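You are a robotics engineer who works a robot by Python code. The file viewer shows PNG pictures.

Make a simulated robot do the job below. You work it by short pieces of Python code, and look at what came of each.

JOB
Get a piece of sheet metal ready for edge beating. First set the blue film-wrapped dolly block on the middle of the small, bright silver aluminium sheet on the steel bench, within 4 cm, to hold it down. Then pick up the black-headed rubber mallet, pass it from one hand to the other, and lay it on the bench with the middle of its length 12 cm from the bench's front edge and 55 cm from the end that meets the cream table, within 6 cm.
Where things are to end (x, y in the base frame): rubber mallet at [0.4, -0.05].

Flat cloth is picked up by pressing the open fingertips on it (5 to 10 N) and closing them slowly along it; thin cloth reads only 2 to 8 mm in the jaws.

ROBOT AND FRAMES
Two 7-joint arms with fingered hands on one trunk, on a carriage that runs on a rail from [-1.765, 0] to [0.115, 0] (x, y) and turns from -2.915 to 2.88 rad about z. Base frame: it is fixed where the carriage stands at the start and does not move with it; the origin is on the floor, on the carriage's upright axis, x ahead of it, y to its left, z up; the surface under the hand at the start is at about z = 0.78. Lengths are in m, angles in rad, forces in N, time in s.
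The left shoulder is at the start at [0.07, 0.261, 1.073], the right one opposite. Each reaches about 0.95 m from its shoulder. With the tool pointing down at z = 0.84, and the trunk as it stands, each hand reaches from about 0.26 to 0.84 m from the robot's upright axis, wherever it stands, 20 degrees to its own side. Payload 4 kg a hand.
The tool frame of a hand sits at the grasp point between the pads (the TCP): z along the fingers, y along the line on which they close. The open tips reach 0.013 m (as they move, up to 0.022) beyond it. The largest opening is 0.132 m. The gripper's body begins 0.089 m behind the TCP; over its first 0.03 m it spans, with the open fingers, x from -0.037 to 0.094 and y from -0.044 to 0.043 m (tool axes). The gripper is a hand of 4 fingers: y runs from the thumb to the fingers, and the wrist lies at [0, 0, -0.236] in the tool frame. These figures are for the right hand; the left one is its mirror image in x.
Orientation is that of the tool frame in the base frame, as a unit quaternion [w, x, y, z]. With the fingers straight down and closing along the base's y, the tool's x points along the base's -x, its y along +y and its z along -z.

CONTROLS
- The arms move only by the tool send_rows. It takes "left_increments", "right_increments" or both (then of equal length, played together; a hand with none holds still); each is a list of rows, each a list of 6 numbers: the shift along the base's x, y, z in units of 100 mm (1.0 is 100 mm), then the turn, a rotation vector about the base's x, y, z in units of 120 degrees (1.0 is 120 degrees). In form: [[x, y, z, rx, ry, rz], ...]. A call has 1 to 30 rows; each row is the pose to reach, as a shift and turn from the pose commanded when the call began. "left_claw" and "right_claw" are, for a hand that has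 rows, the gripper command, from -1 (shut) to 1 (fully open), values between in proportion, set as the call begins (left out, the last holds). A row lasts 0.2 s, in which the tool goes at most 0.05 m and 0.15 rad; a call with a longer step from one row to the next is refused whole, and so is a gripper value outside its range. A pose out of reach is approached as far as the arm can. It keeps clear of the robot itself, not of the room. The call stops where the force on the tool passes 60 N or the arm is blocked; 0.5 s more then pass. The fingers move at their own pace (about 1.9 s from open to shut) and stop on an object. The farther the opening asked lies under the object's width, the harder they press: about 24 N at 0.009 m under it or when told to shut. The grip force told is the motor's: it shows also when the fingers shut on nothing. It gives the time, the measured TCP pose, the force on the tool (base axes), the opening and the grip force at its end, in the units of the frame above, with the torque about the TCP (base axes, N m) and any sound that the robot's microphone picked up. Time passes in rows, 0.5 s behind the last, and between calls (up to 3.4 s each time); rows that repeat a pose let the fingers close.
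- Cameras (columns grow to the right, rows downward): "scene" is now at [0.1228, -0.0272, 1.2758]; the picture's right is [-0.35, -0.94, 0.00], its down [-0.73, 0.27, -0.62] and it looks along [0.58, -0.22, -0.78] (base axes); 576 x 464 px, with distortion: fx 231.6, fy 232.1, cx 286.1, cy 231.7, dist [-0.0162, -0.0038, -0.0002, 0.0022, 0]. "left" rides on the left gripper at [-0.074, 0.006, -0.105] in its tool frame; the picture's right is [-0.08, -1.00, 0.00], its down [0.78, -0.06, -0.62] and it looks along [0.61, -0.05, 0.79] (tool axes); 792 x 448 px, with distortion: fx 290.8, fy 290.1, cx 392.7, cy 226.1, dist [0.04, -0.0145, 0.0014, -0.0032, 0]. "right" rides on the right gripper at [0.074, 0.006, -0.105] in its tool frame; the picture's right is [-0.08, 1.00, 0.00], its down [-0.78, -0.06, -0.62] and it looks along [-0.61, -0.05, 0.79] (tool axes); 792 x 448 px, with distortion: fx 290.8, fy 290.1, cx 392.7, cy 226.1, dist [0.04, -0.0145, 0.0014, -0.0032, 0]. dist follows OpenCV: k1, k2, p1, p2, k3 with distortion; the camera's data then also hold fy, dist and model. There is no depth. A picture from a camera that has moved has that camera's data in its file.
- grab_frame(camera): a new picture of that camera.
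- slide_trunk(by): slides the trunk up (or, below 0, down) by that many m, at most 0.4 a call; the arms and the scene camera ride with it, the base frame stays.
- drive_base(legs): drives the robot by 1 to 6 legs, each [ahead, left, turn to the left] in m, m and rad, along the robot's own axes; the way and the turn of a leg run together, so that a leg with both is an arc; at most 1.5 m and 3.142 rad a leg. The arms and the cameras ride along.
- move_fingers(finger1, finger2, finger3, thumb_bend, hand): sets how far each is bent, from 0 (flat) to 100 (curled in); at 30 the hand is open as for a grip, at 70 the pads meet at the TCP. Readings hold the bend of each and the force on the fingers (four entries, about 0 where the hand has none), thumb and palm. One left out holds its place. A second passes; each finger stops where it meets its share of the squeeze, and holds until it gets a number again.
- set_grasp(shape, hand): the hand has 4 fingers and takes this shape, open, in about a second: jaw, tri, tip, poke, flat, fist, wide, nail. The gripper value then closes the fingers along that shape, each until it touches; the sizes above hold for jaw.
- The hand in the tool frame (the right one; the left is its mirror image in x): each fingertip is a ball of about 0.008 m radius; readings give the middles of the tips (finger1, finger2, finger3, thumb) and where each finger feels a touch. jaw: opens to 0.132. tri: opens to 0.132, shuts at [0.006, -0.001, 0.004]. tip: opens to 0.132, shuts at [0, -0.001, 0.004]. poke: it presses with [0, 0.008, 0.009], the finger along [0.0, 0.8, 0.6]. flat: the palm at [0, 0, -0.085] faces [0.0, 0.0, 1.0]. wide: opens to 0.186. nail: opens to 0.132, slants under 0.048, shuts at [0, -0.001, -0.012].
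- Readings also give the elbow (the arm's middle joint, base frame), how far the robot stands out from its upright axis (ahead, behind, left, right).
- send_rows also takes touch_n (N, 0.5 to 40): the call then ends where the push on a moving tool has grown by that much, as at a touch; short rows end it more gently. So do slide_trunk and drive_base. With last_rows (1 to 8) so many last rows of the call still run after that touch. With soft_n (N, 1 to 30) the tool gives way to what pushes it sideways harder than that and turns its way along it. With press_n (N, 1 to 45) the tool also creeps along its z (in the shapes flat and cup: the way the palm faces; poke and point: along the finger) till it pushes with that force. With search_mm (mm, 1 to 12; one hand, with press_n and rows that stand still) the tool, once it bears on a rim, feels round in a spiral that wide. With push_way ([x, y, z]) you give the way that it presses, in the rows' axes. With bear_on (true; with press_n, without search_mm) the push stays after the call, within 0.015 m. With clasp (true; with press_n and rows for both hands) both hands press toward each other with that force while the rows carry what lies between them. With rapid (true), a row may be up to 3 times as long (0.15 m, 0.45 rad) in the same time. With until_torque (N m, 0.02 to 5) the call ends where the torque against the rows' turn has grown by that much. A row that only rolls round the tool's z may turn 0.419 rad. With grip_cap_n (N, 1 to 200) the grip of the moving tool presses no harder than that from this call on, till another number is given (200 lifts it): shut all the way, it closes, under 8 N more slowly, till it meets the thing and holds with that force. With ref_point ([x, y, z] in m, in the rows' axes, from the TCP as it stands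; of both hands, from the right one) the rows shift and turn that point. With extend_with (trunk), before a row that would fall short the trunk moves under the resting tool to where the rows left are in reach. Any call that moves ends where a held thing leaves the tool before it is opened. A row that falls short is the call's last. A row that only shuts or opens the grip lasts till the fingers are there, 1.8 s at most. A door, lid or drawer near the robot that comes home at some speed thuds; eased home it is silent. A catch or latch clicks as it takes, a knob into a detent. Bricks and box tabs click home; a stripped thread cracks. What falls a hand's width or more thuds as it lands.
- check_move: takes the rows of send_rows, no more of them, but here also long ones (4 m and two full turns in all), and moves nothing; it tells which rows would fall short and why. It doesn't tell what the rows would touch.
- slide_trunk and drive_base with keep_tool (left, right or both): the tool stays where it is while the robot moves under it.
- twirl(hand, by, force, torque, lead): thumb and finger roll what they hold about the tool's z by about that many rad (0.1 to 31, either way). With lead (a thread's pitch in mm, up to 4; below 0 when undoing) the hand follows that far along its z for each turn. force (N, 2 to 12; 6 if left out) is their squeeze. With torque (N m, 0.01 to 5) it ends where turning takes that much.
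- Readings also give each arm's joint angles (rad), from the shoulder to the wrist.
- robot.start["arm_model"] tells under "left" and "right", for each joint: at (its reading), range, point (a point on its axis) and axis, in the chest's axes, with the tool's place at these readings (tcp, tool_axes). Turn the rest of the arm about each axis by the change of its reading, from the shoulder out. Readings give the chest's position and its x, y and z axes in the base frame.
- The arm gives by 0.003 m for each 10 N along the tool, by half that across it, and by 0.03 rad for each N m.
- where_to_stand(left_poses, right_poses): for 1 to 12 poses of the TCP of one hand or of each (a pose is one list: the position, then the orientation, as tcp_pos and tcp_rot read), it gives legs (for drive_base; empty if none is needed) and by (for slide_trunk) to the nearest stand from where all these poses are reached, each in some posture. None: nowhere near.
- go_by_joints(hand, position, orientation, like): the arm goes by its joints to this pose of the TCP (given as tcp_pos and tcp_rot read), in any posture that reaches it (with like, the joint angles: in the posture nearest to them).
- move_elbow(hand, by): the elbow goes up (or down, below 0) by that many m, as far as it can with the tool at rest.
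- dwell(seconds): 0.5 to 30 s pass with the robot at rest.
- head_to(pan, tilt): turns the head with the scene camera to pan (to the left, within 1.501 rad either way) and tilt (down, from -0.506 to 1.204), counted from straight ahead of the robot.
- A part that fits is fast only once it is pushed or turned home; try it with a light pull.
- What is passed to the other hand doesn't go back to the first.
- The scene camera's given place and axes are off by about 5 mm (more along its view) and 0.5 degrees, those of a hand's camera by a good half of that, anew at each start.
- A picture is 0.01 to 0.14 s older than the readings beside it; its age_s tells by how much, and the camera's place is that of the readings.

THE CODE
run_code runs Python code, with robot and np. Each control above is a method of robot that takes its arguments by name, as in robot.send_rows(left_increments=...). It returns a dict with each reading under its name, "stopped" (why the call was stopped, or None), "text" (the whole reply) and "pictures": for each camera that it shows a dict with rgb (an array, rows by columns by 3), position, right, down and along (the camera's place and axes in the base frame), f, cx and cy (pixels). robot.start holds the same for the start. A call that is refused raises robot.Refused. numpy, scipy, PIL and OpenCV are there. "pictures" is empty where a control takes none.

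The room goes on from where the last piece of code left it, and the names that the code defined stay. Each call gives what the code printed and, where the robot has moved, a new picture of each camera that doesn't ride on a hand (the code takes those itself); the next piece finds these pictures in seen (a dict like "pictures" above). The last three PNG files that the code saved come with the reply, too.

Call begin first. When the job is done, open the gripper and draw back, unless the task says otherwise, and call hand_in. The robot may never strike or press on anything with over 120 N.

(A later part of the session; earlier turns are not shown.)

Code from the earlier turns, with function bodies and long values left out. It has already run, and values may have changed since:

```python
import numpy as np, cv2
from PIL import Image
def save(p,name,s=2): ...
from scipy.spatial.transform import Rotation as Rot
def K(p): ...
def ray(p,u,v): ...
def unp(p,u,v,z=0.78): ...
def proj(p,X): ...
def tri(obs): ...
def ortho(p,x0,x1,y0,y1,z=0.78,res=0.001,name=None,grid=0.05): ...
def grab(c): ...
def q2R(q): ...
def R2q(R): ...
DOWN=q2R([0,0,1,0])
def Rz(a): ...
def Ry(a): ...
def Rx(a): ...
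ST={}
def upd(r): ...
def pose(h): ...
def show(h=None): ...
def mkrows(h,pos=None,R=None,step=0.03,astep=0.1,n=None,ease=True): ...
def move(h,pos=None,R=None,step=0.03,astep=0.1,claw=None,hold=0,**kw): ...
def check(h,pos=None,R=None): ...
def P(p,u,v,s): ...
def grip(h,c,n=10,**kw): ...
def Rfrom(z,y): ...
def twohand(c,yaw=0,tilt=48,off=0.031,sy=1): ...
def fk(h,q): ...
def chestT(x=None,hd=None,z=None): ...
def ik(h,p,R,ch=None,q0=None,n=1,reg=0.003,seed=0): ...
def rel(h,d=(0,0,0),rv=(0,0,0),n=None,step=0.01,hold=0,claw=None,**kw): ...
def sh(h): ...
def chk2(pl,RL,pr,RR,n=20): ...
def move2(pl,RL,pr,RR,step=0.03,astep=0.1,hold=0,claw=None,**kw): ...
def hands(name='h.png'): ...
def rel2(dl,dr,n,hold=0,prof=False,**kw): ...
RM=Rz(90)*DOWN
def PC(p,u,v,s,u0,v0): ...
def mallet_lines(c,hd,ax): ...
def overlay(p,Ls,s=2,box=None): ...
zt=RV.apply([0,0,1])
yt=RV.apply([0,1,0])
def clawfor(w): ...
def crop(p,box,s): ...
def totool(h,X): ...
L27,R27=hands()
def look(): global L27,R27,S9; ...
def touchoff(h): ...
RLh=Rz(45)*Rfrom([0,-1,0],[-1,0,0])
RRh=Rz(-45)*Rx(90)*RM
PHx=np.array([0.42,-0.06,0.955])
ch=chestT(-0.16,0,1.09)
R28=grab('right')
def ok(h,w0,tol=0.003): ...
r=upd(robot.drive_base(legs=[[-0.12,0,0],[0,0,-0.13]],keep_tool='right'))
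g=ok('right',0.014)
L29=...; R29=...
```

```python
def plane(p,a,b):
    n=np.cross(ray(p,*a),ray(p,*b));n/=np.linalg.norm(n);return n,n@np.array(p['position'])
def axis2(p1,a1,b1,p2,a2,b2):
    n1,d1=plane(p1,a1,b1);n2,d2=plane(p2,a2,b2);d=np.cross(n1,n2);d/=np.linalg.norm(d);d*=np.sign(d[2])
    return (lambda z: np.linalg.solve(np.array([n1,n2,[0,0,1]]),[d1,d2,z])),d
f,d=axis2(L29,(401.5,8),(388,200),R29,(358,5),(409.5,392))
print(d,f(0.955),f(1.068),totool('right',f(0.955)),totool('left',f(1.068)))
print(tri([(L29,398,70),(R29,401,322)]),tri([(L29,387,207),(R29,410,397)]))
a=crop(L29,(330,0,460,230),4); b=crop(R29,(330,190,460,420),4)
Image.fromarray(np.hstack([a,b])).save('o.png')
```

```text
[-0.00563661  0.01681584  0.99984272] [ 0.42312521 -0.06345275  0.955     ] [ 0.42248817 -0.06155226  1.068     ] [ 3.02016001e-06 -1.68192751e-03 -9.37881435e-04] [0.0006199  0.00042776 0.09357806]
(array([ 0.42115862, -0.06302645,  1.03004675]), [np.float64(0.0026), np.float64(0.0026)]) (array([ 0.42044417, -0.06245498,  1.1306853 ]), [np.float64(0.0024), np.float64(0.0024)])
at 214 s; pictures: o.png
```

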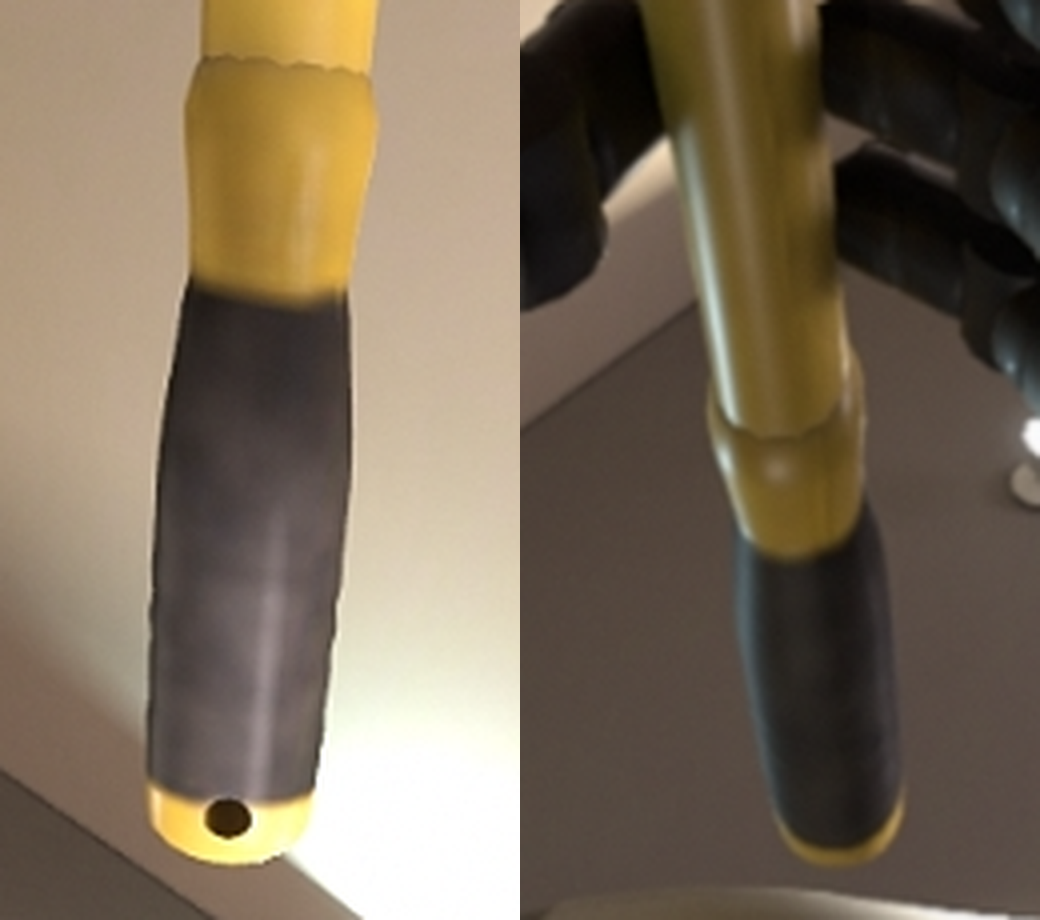

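```python
zl=RLh.apply([0,0,1]); yl=RLh.apply([0,1,0])
tl=np.array([0.4225,-0.0616,1.072])-zl*0.004+yl*0.001
check('left',tl,RLh)
move('left',tl-zl*0.02,RLh,step=0.012,touch_n=3,claw=clawfor(0.055)); sh('left')
move('left',tl,RLh,step=0.005,touch_n=3,hold=2); sh('left'); sh('right'); print(tl)
L30,R30=hands()
Image.fromarray(crop(R30,(320,250,560,440),4)).save('o.png')
```

```text
every row is in reach
left fingertips at the last pose, as now bent (base frame): [[0.391, -0.094, 1.049], [0.391, -0.094, 1.072], [0.39, -0.095, 1.095], [0.454, -0.028, 1.072]]
left [0.4046, -0.0454, 1.0715] F [0.3, -0.1, -0.6] mean [0.1, 0.04, 0.02] M [0.0, 0.01, 0.0] w 0.0553 ff [0.0, 0.0, 0.0, 0.0, 0.1, 0.0]
left [0.4201, -0.0571, 1.0728] F [0.7, 0.3, 0.2] mean [-0.06, 0.08, 0.69] M [0.02, 0.02, 0.01] w 0.0553 ff [0.1, 0.0, 0.0, 0.0, 0.0, 0.1]
right [0.4225, -0.0614, 0.9551] F [0.9, 0.7, -4.2] mean [0.17, 0.53, -5.15] M [0.02, 0.0, -0.01] w 0.0131 ff [7.1, 8.2, 6.3, 0.1, 20.8, 0.0]
[ 0.41896447 -0.05947868  1.072     ]
at 219 s; pictures: scene, h.png, o.png
```

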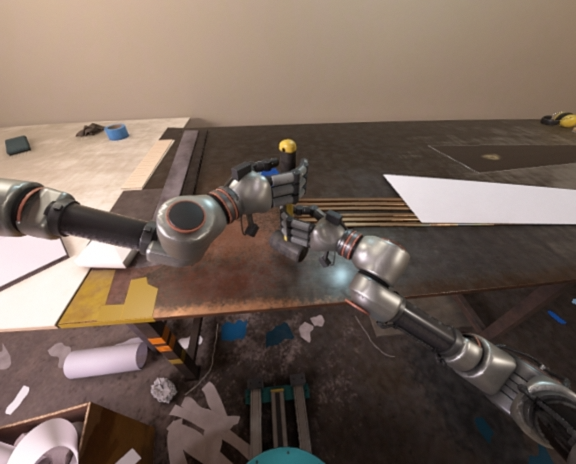

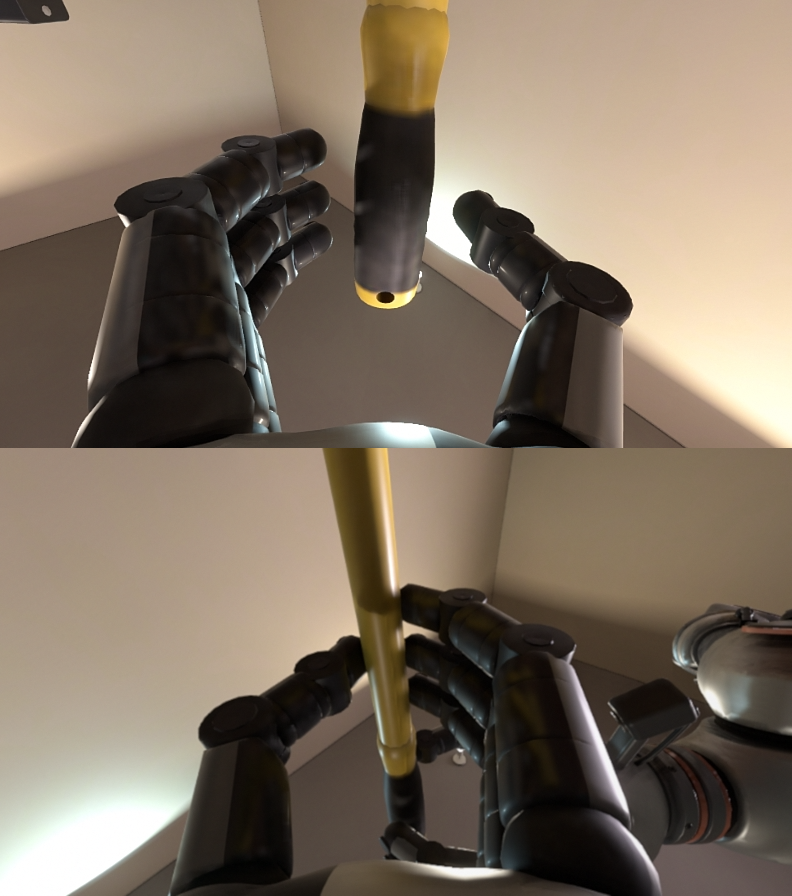

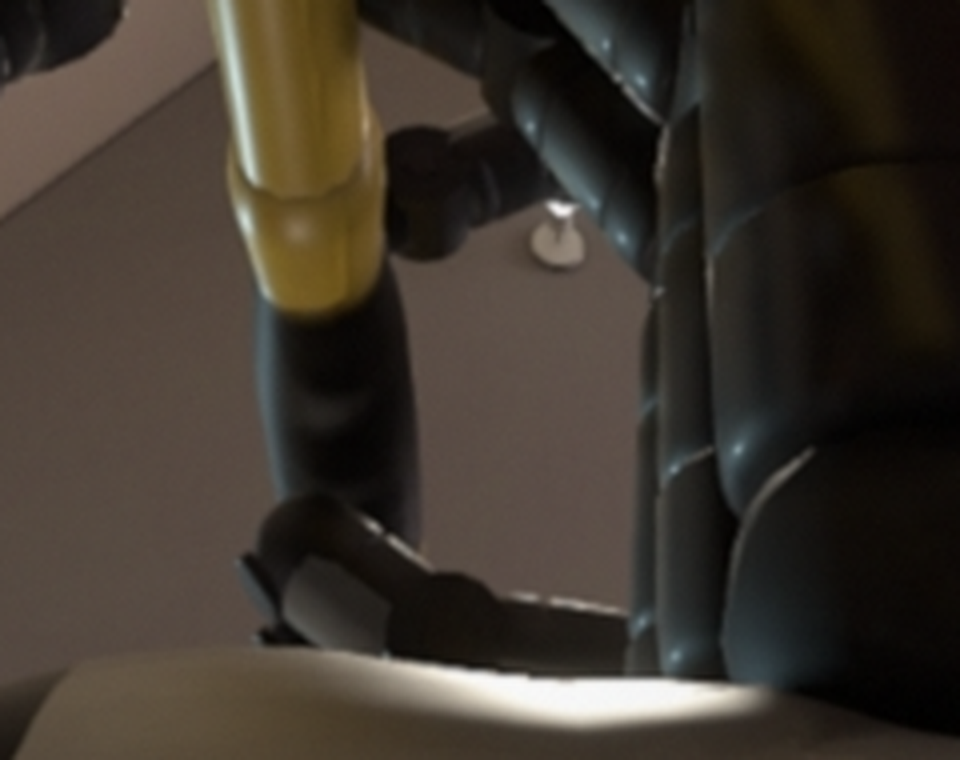

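```python
rel('left',-zl*0.0015+yl*0.001,n=1,hold=1)
grip('left',-1,7); sh('left'); sh('right'); print(ST['left_fingertips']); print(touchoff('left')); 
upd(robot.dwell(seconds=1)); sh('left'); print(touchoff('left')); print(touchoff('right'))
L31,R31=hands()
```

```text
left [0.4187, -0.0583, 1.0724] F [0.2, 0.0, -0.3] mean [-0.16, -0.22, -0.04] M [0.0, 0.02, -0.07] w 0.0283 ff [7.6, 7.6, 6.9, 0.1, 21.8, 0.1]
right [0.4226, -0.0615, 0.9551] F [-0.1, 0.6, -4.0] mean [-0.02, 0.1, -4.59] M [-0.01, 0.02, 0.04] w 0.013 ff [6.7, 8.2, 6.8, 0.0, 21.0, 0.0]
[[-0.0236, 0.0198, 0.0046], [0.0002, 0.0207, 0.0049], [0.0229, 0.0208, 0.0052], [-0.0004, -0.0237, 0.0033]]
[[0.0014, -0.0047, 0.0009], [-0.0004, -0.0063, 0.0003], [0.0003, -0.0063, -0.0007], [0.0006, 0.0063, -0.0006]]
left [0.4187, -0.0583, 1.0724] F [-0.1, 0.3, -0.3] mean [0.13, -0.17, -0.11] M [0.0, -0.01, -0.04] w 0.0283 ff [7.6, 7.6, 6.8, 0.0, 21.9, 0.0]
[[0.0015, -0.0042, 0.0001], [-0.0007, -0.0055, 0.0005], [0.0003, -0.0059, -0.0003], [0.0009, 0.0069, 0.0005]]
[[0.0007, -0.006, -0.0008], [-0.0005, -0.0044, -0.0022], [-0.0005, -0.0058, -0.0012], [0.0004, 0.0074, -0.0011]]
at 224 s; pictures: scene, h.png
```

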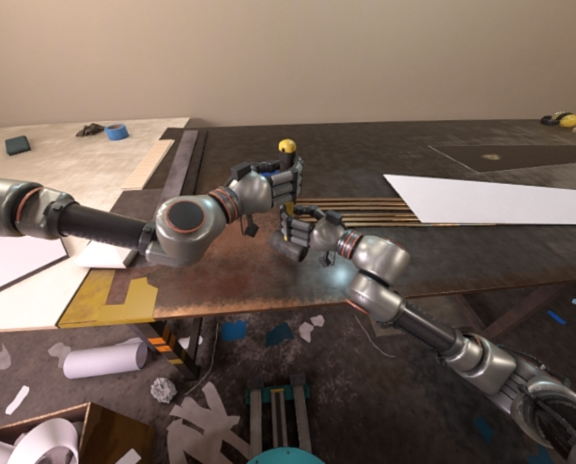

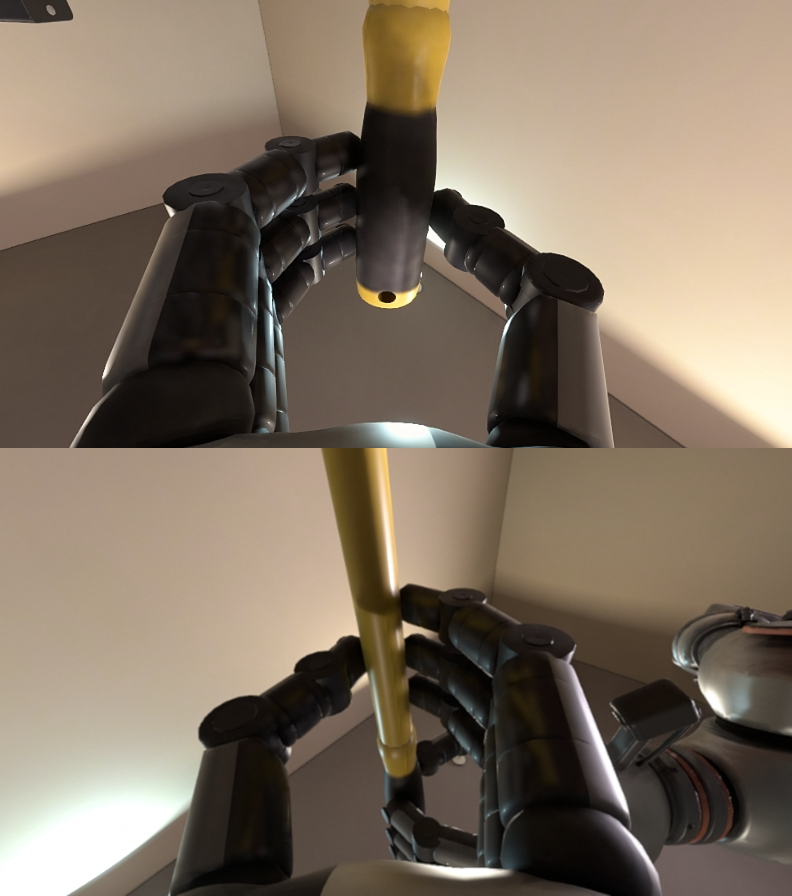

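```python
grip('right',clawfor(0.05),5); sh('right'); g=ok('left',0.0283); print(touchoff('left'))
if g:
    zr=RRh.apply([0,0,1])
    rel('right',-zr*0.05,step=0.012); g=ok('left',0.0283)
    move('right',[0.42,-0.33,0.99],Rz(-10)*Rx(70)*RM,step=0.035); show('right'); g=ok('left',0.0283); print(touchoff('left'))
    L32,R32=hands()
```

```text
right [0.4223, -0.0615, 0.9551] F [0.5, -0.2, 0.4] mean [0.01, -0.08, -1.03] M [-0.02, 0.0, 0.0] w 0.0499 ff [0.0, 0.0, 0.0, 0.0, 0.1, 0.1]
left [0.42, -0.0582, 1.0714] F [-0.6, 0.1, -0.1] mean [0.04, 0.18, -0.13] M [0.0, 0.02, -0.03] w 0.0283 ff [7.7, 7.5, 6.9, 0.0, 22.0, 0.0]
[[0.0018, -0.0047, 0.0014], [-0.0008, -0.0059, 0.0005], [0.0005, -0.0061, -0.0003], [0.0006, 0.0067, -0.0003]]
left [0.4201, -0.0582, 1.0714] F [1.1, 0.0, 0.9] mean [0.04, 0.18, -0.13] M [0.04, 0.01, 0.01] w 0.0288 ff [8.3, 7.6, 6.9, 0.0, 22.7, 0.0]
right pos [0.4202, -0.329, 0.991] rot [0.44, -0.526, 0.628, 0.368] F [-0.2, -0.6, 0.7] M [-0.02, 0.02, -0.02] w 0.0501 gf 0.1 ff [0.1, 0.0, 0.0, 0.0, 0.0, 0.0] q [1.936, 0.979, -2.367, 1.443, 0.103, 1.108, -0.34] el [0.053, -0.5912, 1.1506]
stopped None t 230.1 base [-0.1586, -0.0019, -0.127] chest [-0.1579, 0.0006, 1.0909]
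left [0.42, -0.0581, 1.0715] F [1.3, 0.0, 0.1] mean [0.04, 0.18, -0.13] M [0.07, 0.03, -0.01] w 0.0288 ff [8.4, 7.6, 6.9, 0.0, 22.8, 0.1]
[[0.0015, -0.0058, -0.0013], [-0.0006, -0.0056, 0.0007], [-0.0002, -0.006, -0.0007], [0.0002, 0.0066, -0.0005]]
at 230 s; pictures: scene, h.png
```

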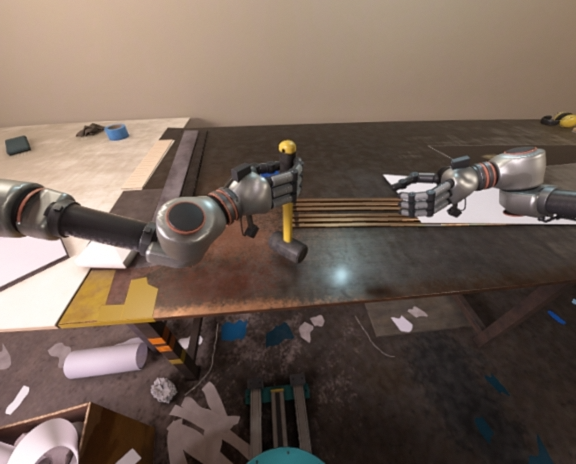

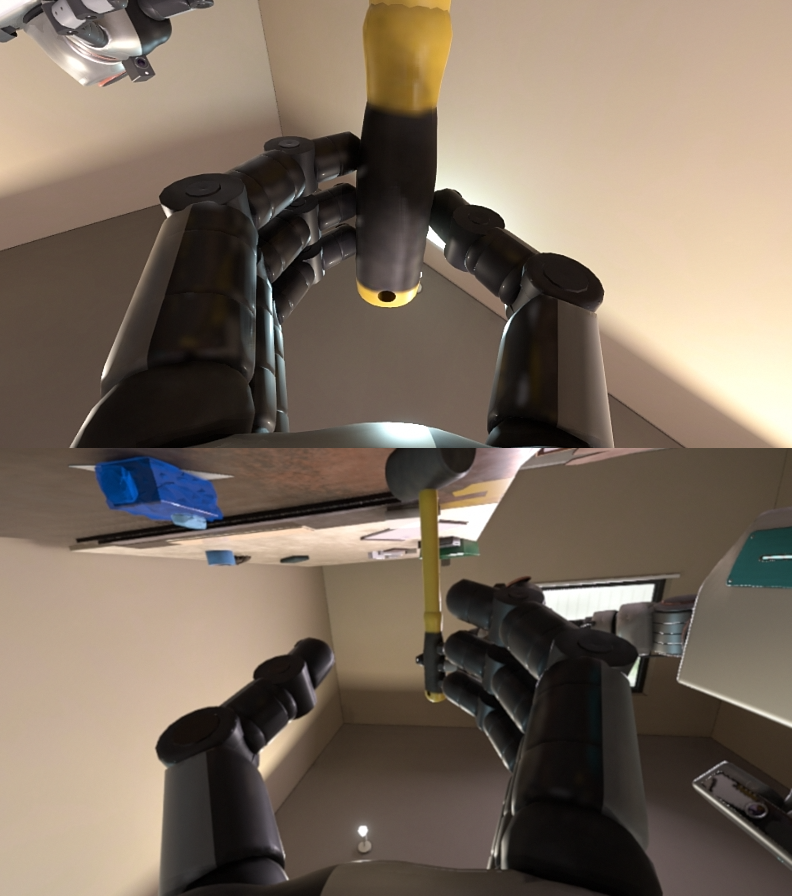

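```python
r=upd(robot.dwell(seconds=1.0)); print(r['text'][:900])
move('right',[0.42,-0.30,0.93],Rz(-5)*Rx(45)*RM,claw=1)
R33=grab('right'); S10=grab('scene'); save(R33,'r33.png',1.6)
Image.fromarray(crop(S10,(240,130,340,290),6)).save('c.png'); sh('left')
```

```text
time_s: 231.1
left_tcp_pos: [0.42, -0.0582, 1.0714]
left_tcp_rot: [0.267, 0.652, -0.273, 0.655]
left_ft_force: [0.1, -0.6, 1.2]
left_mean force: [0.15, 0.03, 0.12]
left_moment: [0.03, 0.01, -0.01]
left_gripper_width: 0.0287
left_finger_force: 23.9
left_shape: jaw
left_bend: [63.0, 62.0, 62.0, 61.0]
left_finger forces: [7.2, 8.2, 6.8, 0.0, 22.2, 0.0]
left_fingertips: [[-0.0236, 0.0198, 0.0046], [0.0002, 0.0207, 0.0049], [0.0229, 0.0208, 0.0052], [-0.0004, -0.0237, 0.0033]]
left_touch: [[-0.0221, 0.0155, 0.005], [0.0002, 0.0148, 0.0054], [0.0228, 0.0149, 0.0043], [0.0003, -0.0167, 0.0034]]
left_joint angles: [1.778, 0.73, -2.065, 2.267, -0.408, -0.923, 0.461]
left_elbow: [0.2657, 0.4374, 1.1363]
right_tcp_pos: [0.4202, -0.329, 0.991]
right_tcp_rot: [0.44, -0.527, 0.628, 0.368]
right_ft_force: [-0.8, -0.3, -0.5]
right_mean force: [0.23, -0.1, 0.11]
right_moment: [-0.01, -0.01, -0.01]
right_
left [0.4199, -0.0584, 1.0714] F [-1.1, -0.5, -0.6] mean [0.15, 0.03, 0.12] M [-0.01, 0.02, 0.02] w 0.0287 ff [7.3, 8.2, 6.8, 0.0, 22.2, 0.0]
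at 233 s; pictures: scene, r33.png, c.png
```

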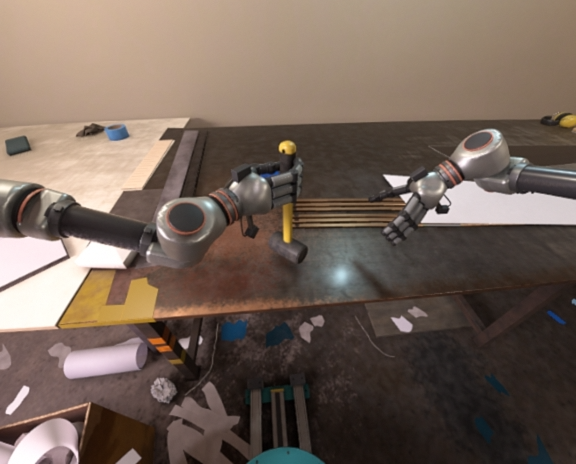

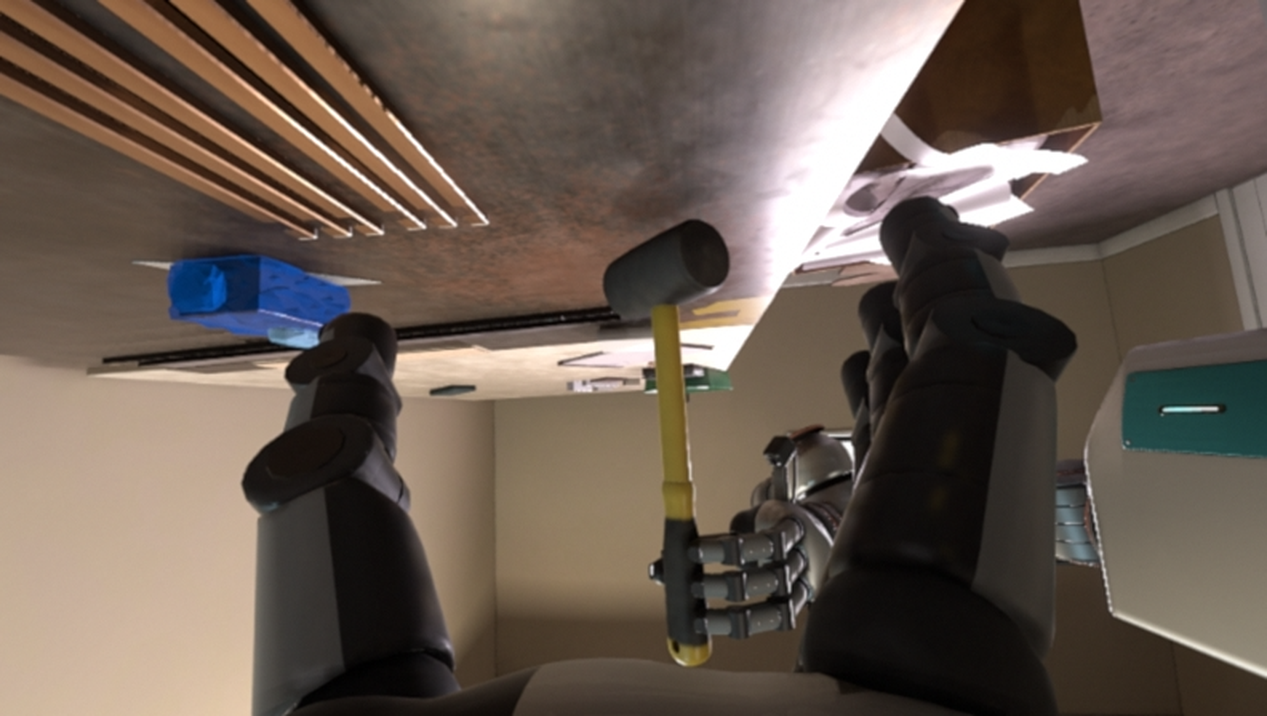

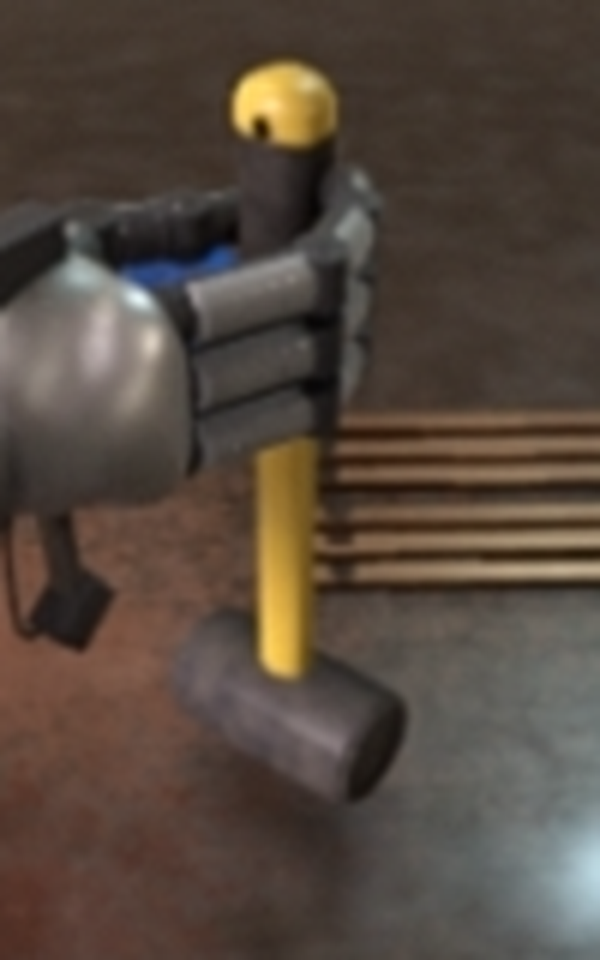

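```python
print(tri([P(R33,706,254,1.6),PC(S10,378,752,6,240,130)]))
RL0=Rfrom([0,-1,0],[-1,0,0])
move('right',[0.44,-0.42,0.96],Rz(-5)*Rx(40)*RM)
check('left',[0.40,0.132,1.0714],RL0)
p0,R0_=pose('left'); PT=np.array([0.40,0.132,1.0714])
for t in (0.5,1.0):
    Rt=Rot.from_rotvec((RL0*R0_.inv()).as_rotvec()*t)*R0_
    move('left',p0+(PT-p0)*t,Rt,step=0.009,astep=0.035)
    if not ok('left',0.0285): break
print(touchoff('left')); show('left')
L34,R34=hands(); S11=grab('scene')
Image.fromarray(crop(S11,(140,130,280,300),5)).save('c.png')
```

```text
(array([ 0.38743181, -0.09990168,  0.8355971 ]), [np.float64(0.0029), np.float64(0.0029)])
every row is in reach
left fingertips at the last pose, as now bent (base frame): [[0.377, 0.126, 1.05], [0.376, 0.127, 1.073], [0.376, 0.127, 1.096], [0.421, 0.128, 1.073]]
left [0.4061, 0.0356, 1.0726] F [-0.6, 0.3, 0.4] mean [0.15, 0.03, 0.12] M [0.02, 0.0, 0.05] w 0.0283 ff [7.7, 7.8, 6.8, 0.0, 22.1, 0.1]
left [0.4002, 0.1326, 1.0714] F [0.1, -0.2, -0.2] mean [0.15, 0.03, 0.12] M [0.05, 0.0, 0.0] w 0.0283 ff [7.3, 7.8, 7.3, 0.0, 22.4, 0.0]
[[0.0018, -0.0058, 0.0003], [-0.0005, -0.005, -0.0003], [-0.0006, -0.0065, -0.0006], [0.0008, 0.0064, -0.0008]]
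left pos [0.4002, 0.1326, 1.0714] rot [0.501, 0.501, -0.497, 0.502] F [0.1, -0.2, -0.2] M [0.05, 0.0, 0.0] w 0.0283 gf 23.3 ff [7.3, 7.8, 7.3, 0.0, 22.4, 0.0] q [0.702, 1.035, -0.628, 1.78, -0.524, 0.946, 0.267] el [0.1383, 0.5383, 0.9494]
stopped None t 240.4 base [-0.1586, -0.0019, -0.127] chest [-0.158, 0.0002, 1.0892]
at 240 s; pictures: scene, h.png, c.png
```

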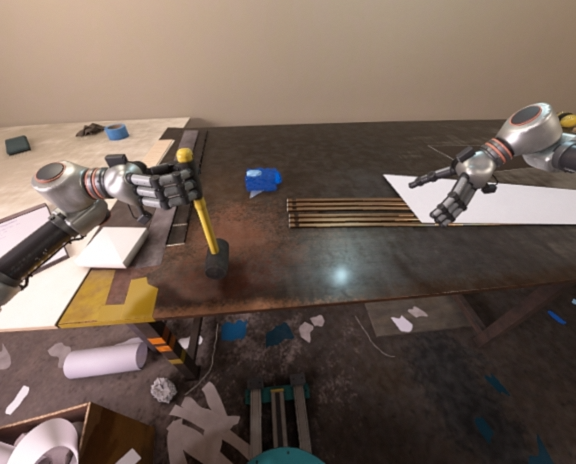

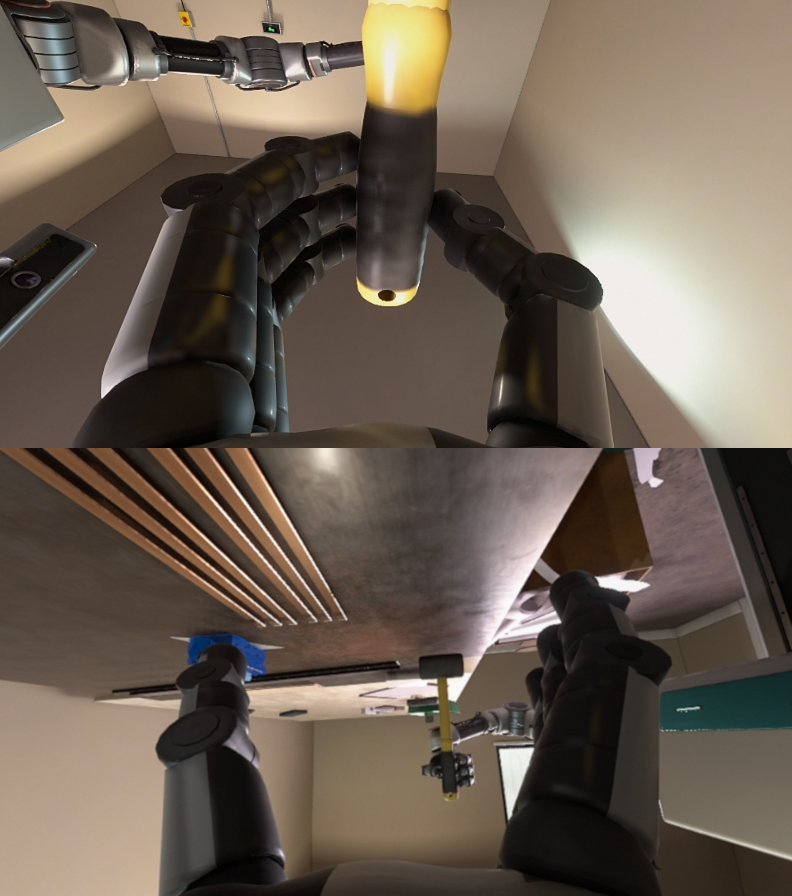

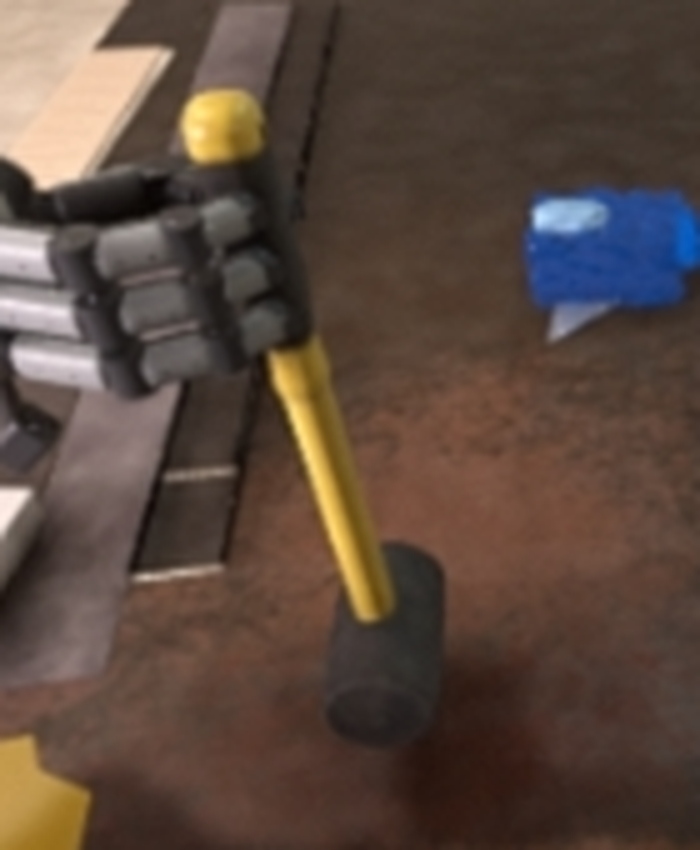

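```python
rel('left',[0,0,-0.023],n=8,hold=2,touch_n=3); sh('left')
for i in range(5):
    if ST['stopped'] or ST['left_mean force'][2]>2.5: break
    rel('left',[0,0,-0.0015],n=1,hold=3); sh('left')
print(touchoff('left'))
L35,R35=hands()
```

```text
left [0.3993, 0.1328, 1.0482] F [0.4, 1.0, -0.2] mean [-0.23, 0.02, 0.56] M [0.06, 0.05, 0.0] w 0.0283 ff [7.5, 7.8, 7.1, 0.0, 22.3, 0.0]
left [0.4007, 0.1324, 1.0478] F [0.6, -0.4, -0.3] mean [0.17, -0.15, -0.02] M [0.02, -0.01, 0.04] w 0.0283 ff [7.5, 7.8, 7.0, 0.0, 22.3, 0.1]
left [0.4003, 0.1335, 1.047] F [-0.9, 0.3, -0.2] mean [-0.48, -0.49, -0.08] M [0.02, 0.01, 0.02] w 0.0283 ff [7.6, 7.8, 7.2, 0.0, 22.4, 0.1]
left [0.4001, 0.1321, 1.0451] F [-0.6, -0.4, 0.0] mean [0.34, 0.02, -0.19] M [0.07, -0.01, 0.01] w 0.0283 ff [7.5, 7.8, 7.0, 0.1, 22.4, 0.0]
left [0.4, 0.1324, 1.0435] F [1.0, 0.2, -0.6] mean [-0.15, -0.03, 0.23] M [0.02, -0.01, 0.03] w 0.0283 ff [7.4, 7.8, 7.1, 0.0, 22.3, 0.1]
left [0.4023, 0.1322, 1.0437] F [1.0, -0.3, 2.3] mean [0.18, 0.01, 0.15] M [0.01, 0.03, 0.02] w 0.0283 ff [7.1, 7.7, 7.0, 0.1, 22.5, 0.0]
[[0.0021, -0.0062, 0.0007], [0.0004, -0.0057, -0.0003], [0.0001, -0.0058, -0.0001], [0.0008, 0.0073, 0.0001]]
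at 248 s; pictures: scene, h.png
```

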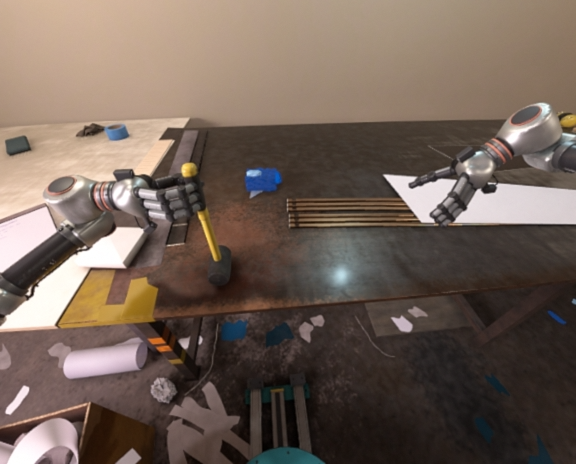

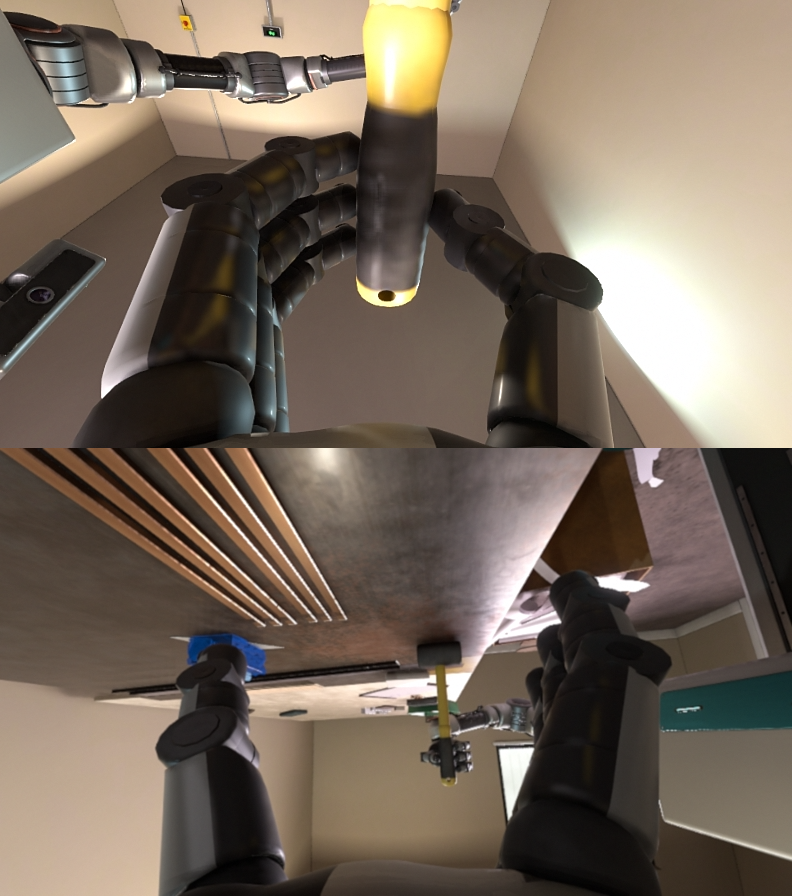

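```python
rel('left',[0,0,-0.0015],n=1,hold=4); sh('left')
r=upd(robot.dwell(seconds=1.0)); sh('left'); print(touchoff('left'))
R36=grab('right'); S12=grab('scene'); L36=grab('left')
Image.fromarray(np.hstack([crop(R35,(400,180,480,240),7),crop(R36,(400,180,480,240),7),crop(S12,(195,235,255,295),7)])).save('c.png')
```

```text
left [0.402, 0.1323, 1.0435] F [0.7, 0.1, 4.9] mean [0.73, -0.07, 5.24] M [0.02, 0.0, 0.01] w 0.0283 ff [6.4, 8.7, 7.4, 0.0, 23.3, 0.0]
left [0.402, 0.1323, 1.0435] F [1.0, 0.7, 5.2] mean [1.02, 0.33, 5.29] M [0.0, -0.02, 0.02] w 0.0283 ff [6.3, 8.6, 7.4, 0.0, 23.2, 0.0]
[[0.0015, -0.0062, 0.0001], [-0.0004, -0.0053, -0.0005], [0.0011, -0.0057, -0.0004], [-0.0002, 0.0052, -0.0006]]
at 250 s; pictures: scene, c.png
```

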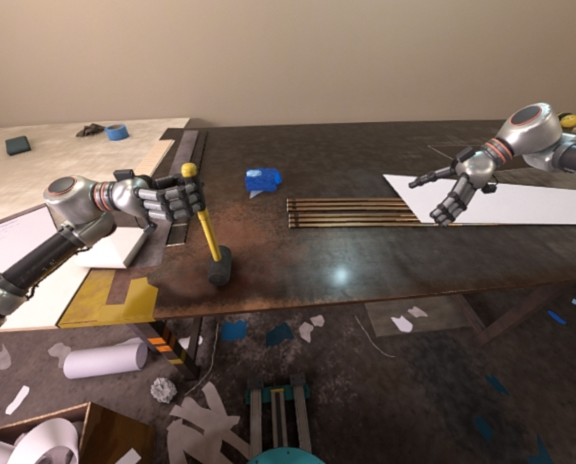

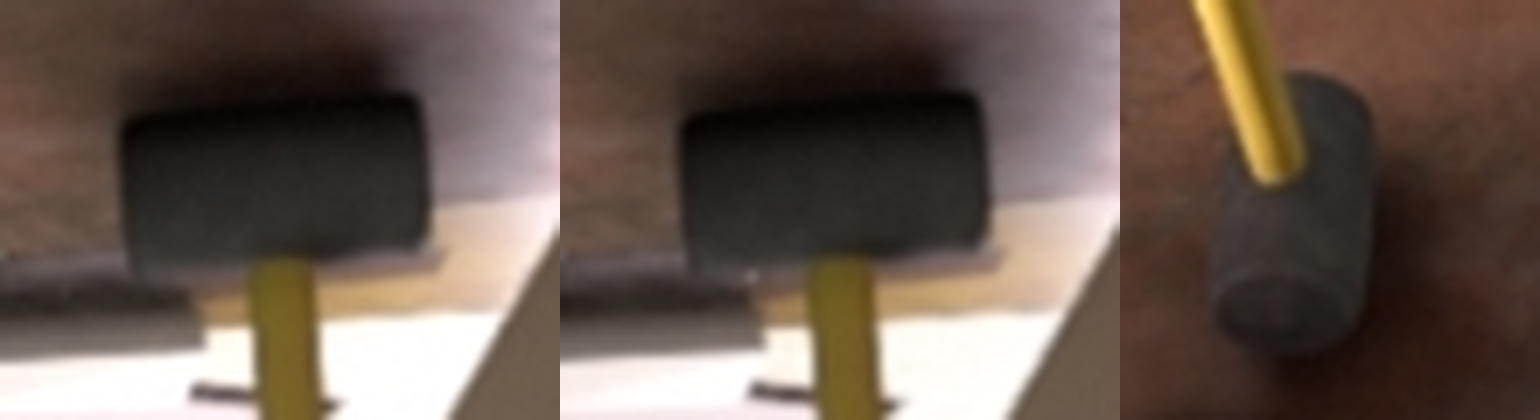

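```python
def arcpose(a):
    th=np.radians(a); c=np.array([0.402,0.128-0.028*th,0.8075]); R=Rx(a)*RL0
    return c+0.236*np.array([0,-np.sin(th),np.cos(th)])-0.0043*R.apply([0,0,1]),R
def arcrows(a0,a1,da=2.5):
    n=int(np.ceil(abs(a1-a0)/da)); p0,_=arcpose(a0)
    return [list(map(float,np.r_[(arcpose(a)[0]-p0)*10,np.radians(a-a0)/(2*np.pi/3),0,0])) for a in np.linspace(a0,a1,n+1)[1:]]
print(robot.check_move(left_increments=arcrows(0,93,4))['text'])
A=0
for a1 in (15,35,55):
    rows=arcrows(A,a1); r=upd(robot.send_rows(left_increments=rows+[rows[-1]]*2)); A=a1
    print(A,arcpose(A)[0].round(4)); g=ok('left',0.0283); print(touchoff('left'))
    if not g: break
L37,R37=hands(); show('left')
```

```text
every row is in reach
left fingertips at the last pose, as now bent (base frame): [[0.381, -0.13, 0.792], [0.381, -0.153, 0.79], [0.381, -0.176, 0.789], [0.425, -0.153, 0.792]]
15 [0.402  0.0637 1.0366]
left [0.4005, 0.0636, 1.0367] F [0.4, -1.7, 4.4] mean [0.88, -1.53, 4.37] M [0.02, 0.03, -0.04] w 0.0282 ff [6.3, 8.6, 7.1, 0.0, 22.7, 0.0]
[[0.0012, -0.0064, 0.0005], [-0.0006, -0.0052, -0.002], [0.0007, -0.0058, 0.0005], [0.0005, 0.0057, -0.0004]]
35 [ 0.402  -0.0209  1.0033]
left [0.4005, -0.0214, 1.0022] F [1.2, -3.5, 5.4] mean [1.03, -3.56, 5.35] M [0.03, 0.06, -0.01] w 0.0281 ff [6.6, 8.6, 6.9, 0.0, 22.9, 0.1]
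[[0.0008, -0.0055, 0.0004], [-0.0007, -0.0053, -0.0014], [0.0006, -0.0056, 0.0], [0.0, 0.0068, -0.0003]]
55 [ 0.402  -0.0897  0.9464]
left [0.4012, -0.091, 0.9443] F [0.4, -2.8, 1.4] mean [0.52, -2.01, 1.21] M [0.07, 0.01, -0.06] w 0.0279 ff [7.0, 7.7, 7.3, 0.1, 22.3, 0.0]
[[0.0019, -0.0051, 0.0006], [-0.0007, -0.0047, -0.0004], [-0.0002, -0.0065, 0.0004], [0.0, 0.0065, -0.0007]]
left pos [0.4012, -0.091, 0.9443] rot [0.214, 0.676, -0.672, 0.214] F [0.4, -2.8, 1.4] M [0.07, 0.01, -0.06] w 0.0279 gf 23.8 ff [7.0, 7.7, 7.3, 0.1, 22.3, 0.0] q [1.517, 0.503, -1.382, 1.55, -1.379, 1.166, 1.143] el [0.3055, 0.3535, 1.0689]
stopped None t 255.9 base [-0.1586, -0.0019, -0.127] chest [-0.1595, 0.0008, 1.0821]
at 256 s; pictures: scene, h.png
```

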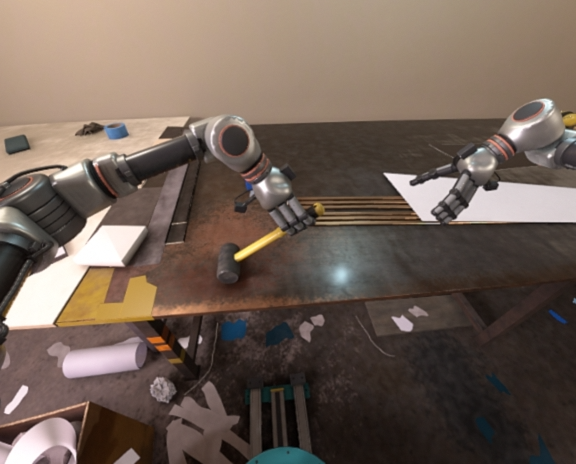

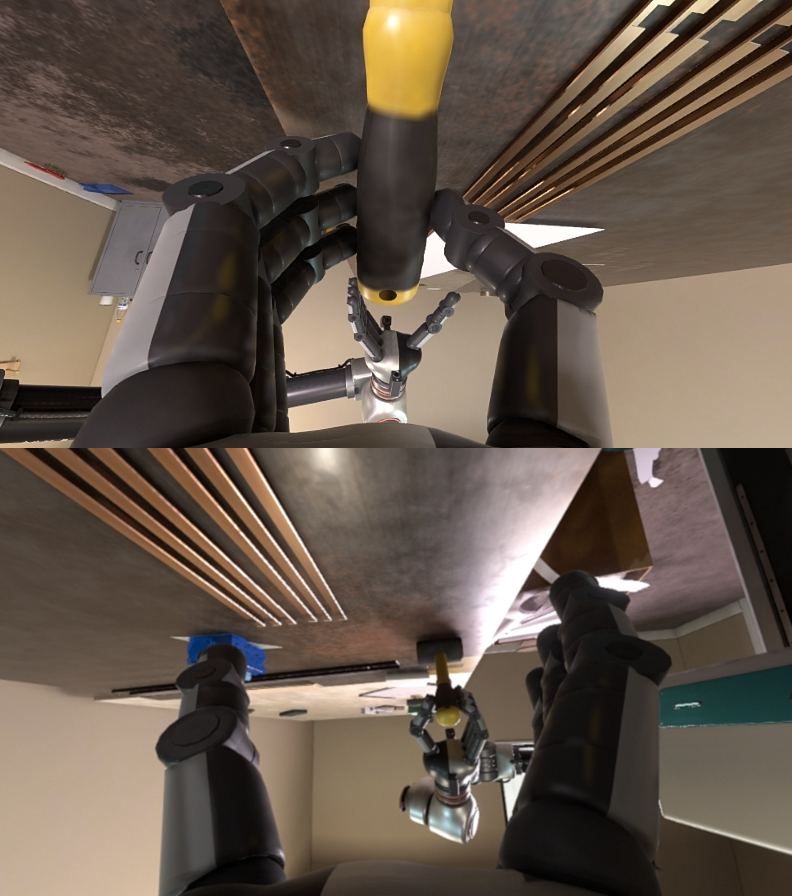

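```python
for a1 in (73,88):
    rows=arcrows(A,a1); r=upd(robot.send_rows(left_increments=rows+[rows[-1]]*2)); A=a1
    print(A,arcpose(A)[0].round(4)); g=ok('left',0.028); print(touchoff('left'))
    if not g: break
if g:
    f0=ST['left_mean force'][2]
    for i in range(10):
        rows=arcrows(A,A+0.8,0.4); r=upd(robot.send_rows(left_increments=rows+[rows[-1]]*3,touch_n=3)); A+=0.8
        print(round(A,1),end=' '); sh('left')
        if r['stopped'] or ST['left_mean force'][2]-f0>1.2 or ST['left_tcp_pos'][2]<0.7965: break
L38,R38=hands(); show('left')
```

```text
73 [ 0.402  -0.1321  0.8806]
left [0.401, -0.1325, 0.8768] F [0.3, -0.5, 0.2] mean [-0.24, 0.47, -0.14] M [0.11, 0.08, -0.01] w 0.0279 ff [7.3, 7.7, 6.9, 0.0, 22.1, 0.0]
[[0.0016, -0.0063, -0.0003], [-0.0006, -0.0053, -0.0007], [-0.0006, -0.0069, 0.0016], [0.0008, 0.0061, -0.0002]]
88 [ 0.402  -0.1507  0.82  ]
left [0.4012, -0.1502, 0.816] F [0.4, 1.6, -0.4] mean [0.15, 1.83, 0.0] M [0.1, 0.1, 0.02] w 0.028 ff [7.3, 7.9, 7.1, 0.1, 22.0, 0.1]
[[0.0016, -0.006, 0.0004], [-0.0009, -0.0066, -0.0001], [-0.001, -0.0045, 0.0], [0.0, 0.0062, -0.0009]]
88.8 left [0.4016, -0.1513, 0.8122] F [-0.1, 1.1, -1.0] mean [0.03, 0.81, 0.01] M [0.12, 0.07, 0.04] w 0.028 ff [7.2, 8.0, 7.0, 0.0, 22.0, 0.0]
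89.6 left [0.4015, -0.1503, 0.8095] F [-0.7, 0.0, -0.4] mean [0.05, 0.1, -0.06] M [0.07, 0.04, 0.02] w 0.028 ff [7.1, 8.0, 7.1, 0.0, 22.0, 0.0]
90.4 left [0.4006, -0.1518, 0.8063] F [-0.2, 1.0, 0.0] mean [0.02, 1.09, -0.02] M [0.09, 0.08, -0.01] w 0.028 ff [7.0, 8.0, 7.2, 0.0, 22.1, 0.0]
91.2 left [0.4012, -0.1517, 0.8039] F [-0.4, 2.2, 0.0] mean [-0.12, 2.54, 0.16] M [0.08, 0.05, 0.0] w 0.028 ff [7.0, 7.9, 7.1, 0.0, 22.0, 0.0]
92.0 left [0.4005, -0.1533, 0.7995] F [-0.7, 2.0, 0.1] mean [-0.31, 1.27, 0.19] M [0.1, 0.1, -0.04] w 0.0277 ff [7.3, 7.0, 7.6, 0.0, 21.7, 0.0]
92.8 left [0.4003, -0.1526, 0.7975] F [0.3, -0.4, 0.2] mean [-0.31, 1.27, 0.19] M [0.03, 0.04, -0.04] w 0.0276 ff [7.1, 7.0, 7.7, 0.0, 21.9, 0.0]
left pos [0.4003, -0.1526, 0.7975] rot [0.015, -0.707, 0.707, 0.018] F [0.3, -0.4, 0.2] M [0.03, 0.04, -0.04] w 0.0276 gf 24.3 ff [7.1, 7.0, 7.7, 0.0, 21.9, 0.0] q [1.555, -0.052, -1.705, 0.99, -1.525, 1.496, 1.175] el [0.3021, 0.1514, 1.071]
stopped stopped in row 3 (left hand): the force on the tool changed by as much as was asked; the commanded pose now lies on the row's line, as far along as the tool got t 266.8 base [-0.1586, -0.0019, -0.127] chest [-0.1583, 0.0014, 1.0819]
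at 267 s; pictures: scene, h.png
```

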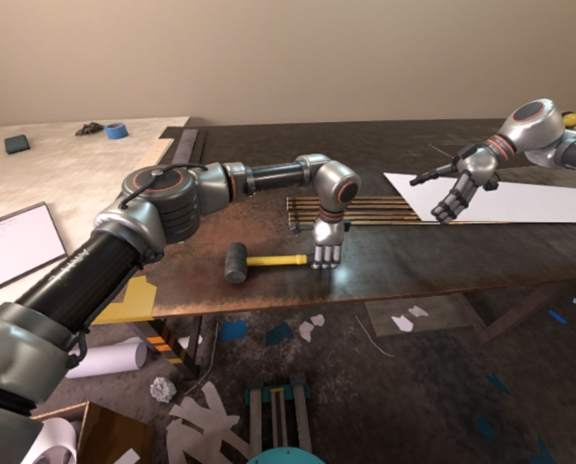

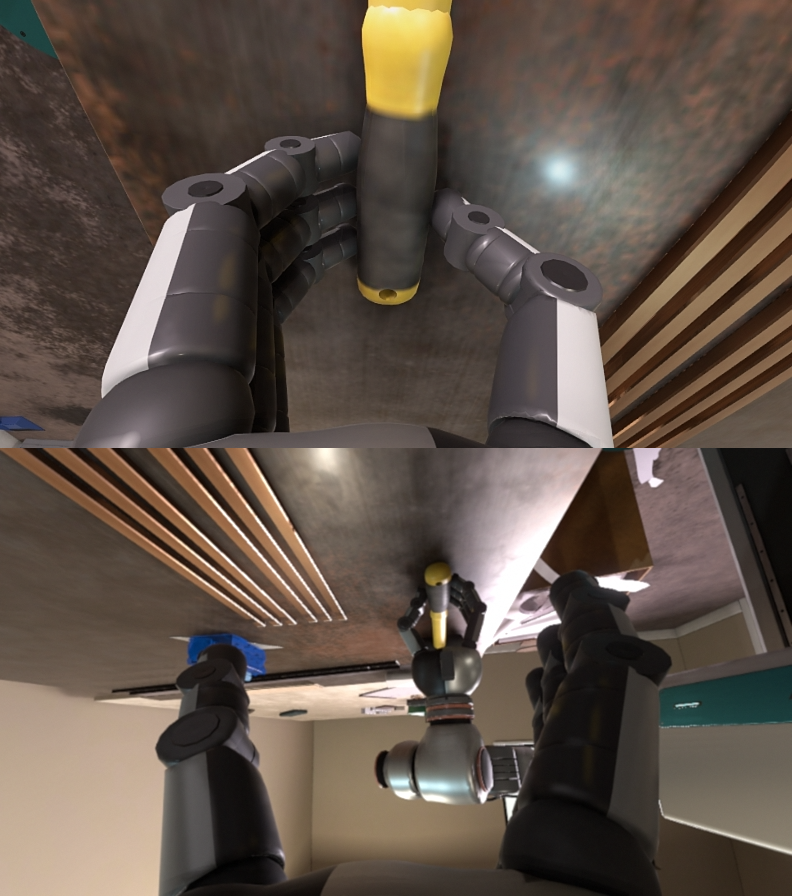

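```python
grip('left',clawfor(0.06),5); sh('left')
rel('left',[0,0,0.06],step=0.012); sh('left')
move('left',[0.40,0.10,1.02],Rz(90)*DOWN,claw=1); show('left')
L39=grab('left'); save(L39,'l39.png',1.4)
Image.fromarray(ortho(L39,0.24,0.56,-0.28,0.18,z=0.803,res=0.0004,grid=0.02)).save('o.png')
```

```text
left [0.4003, -0.1528, 0.7975] F [0.6, 0.8, 0.0] mean [0.27, 0.23, 0.4] M [0.0, -0.01, 0.02] w 0.0592 ff [0.1, 0.0, 0.0, 0.1, 0.1, 0.1]
left [0.4016, -0.154, 0.8567] F [-0.3, -0.3, -0.1] mean [0.27, 0.23, 0.4] M [-0.01, 0.0, 0.0] w 0.0593 ff [0.0, 0.1, 0.1, 0.0, 0.0, 0.0]
left pos [0.3995, 0.1023, 1.0195] rot [-0.001, -0.707, 0.707, 0.0] F [-0.8, 0.2, -1.4] M [-0.01, 0.04, 0.01] w 0.1315 gf 0.0 ff [0.0, 0.0, 0.0, 0.0, 0.1, 0.0] q [1.854, 0.621, -1.513, 1.525, -1.342, 1.799, 1.066] el [0.2748, 0.4005, 1.1733]
stopped None t 273.9 base [-0.1586, -0.0019, -0.127] chest [-0.1583, 0.0013, 1.082]
at 274 s; pictures: scene, l39.png, o.png
```

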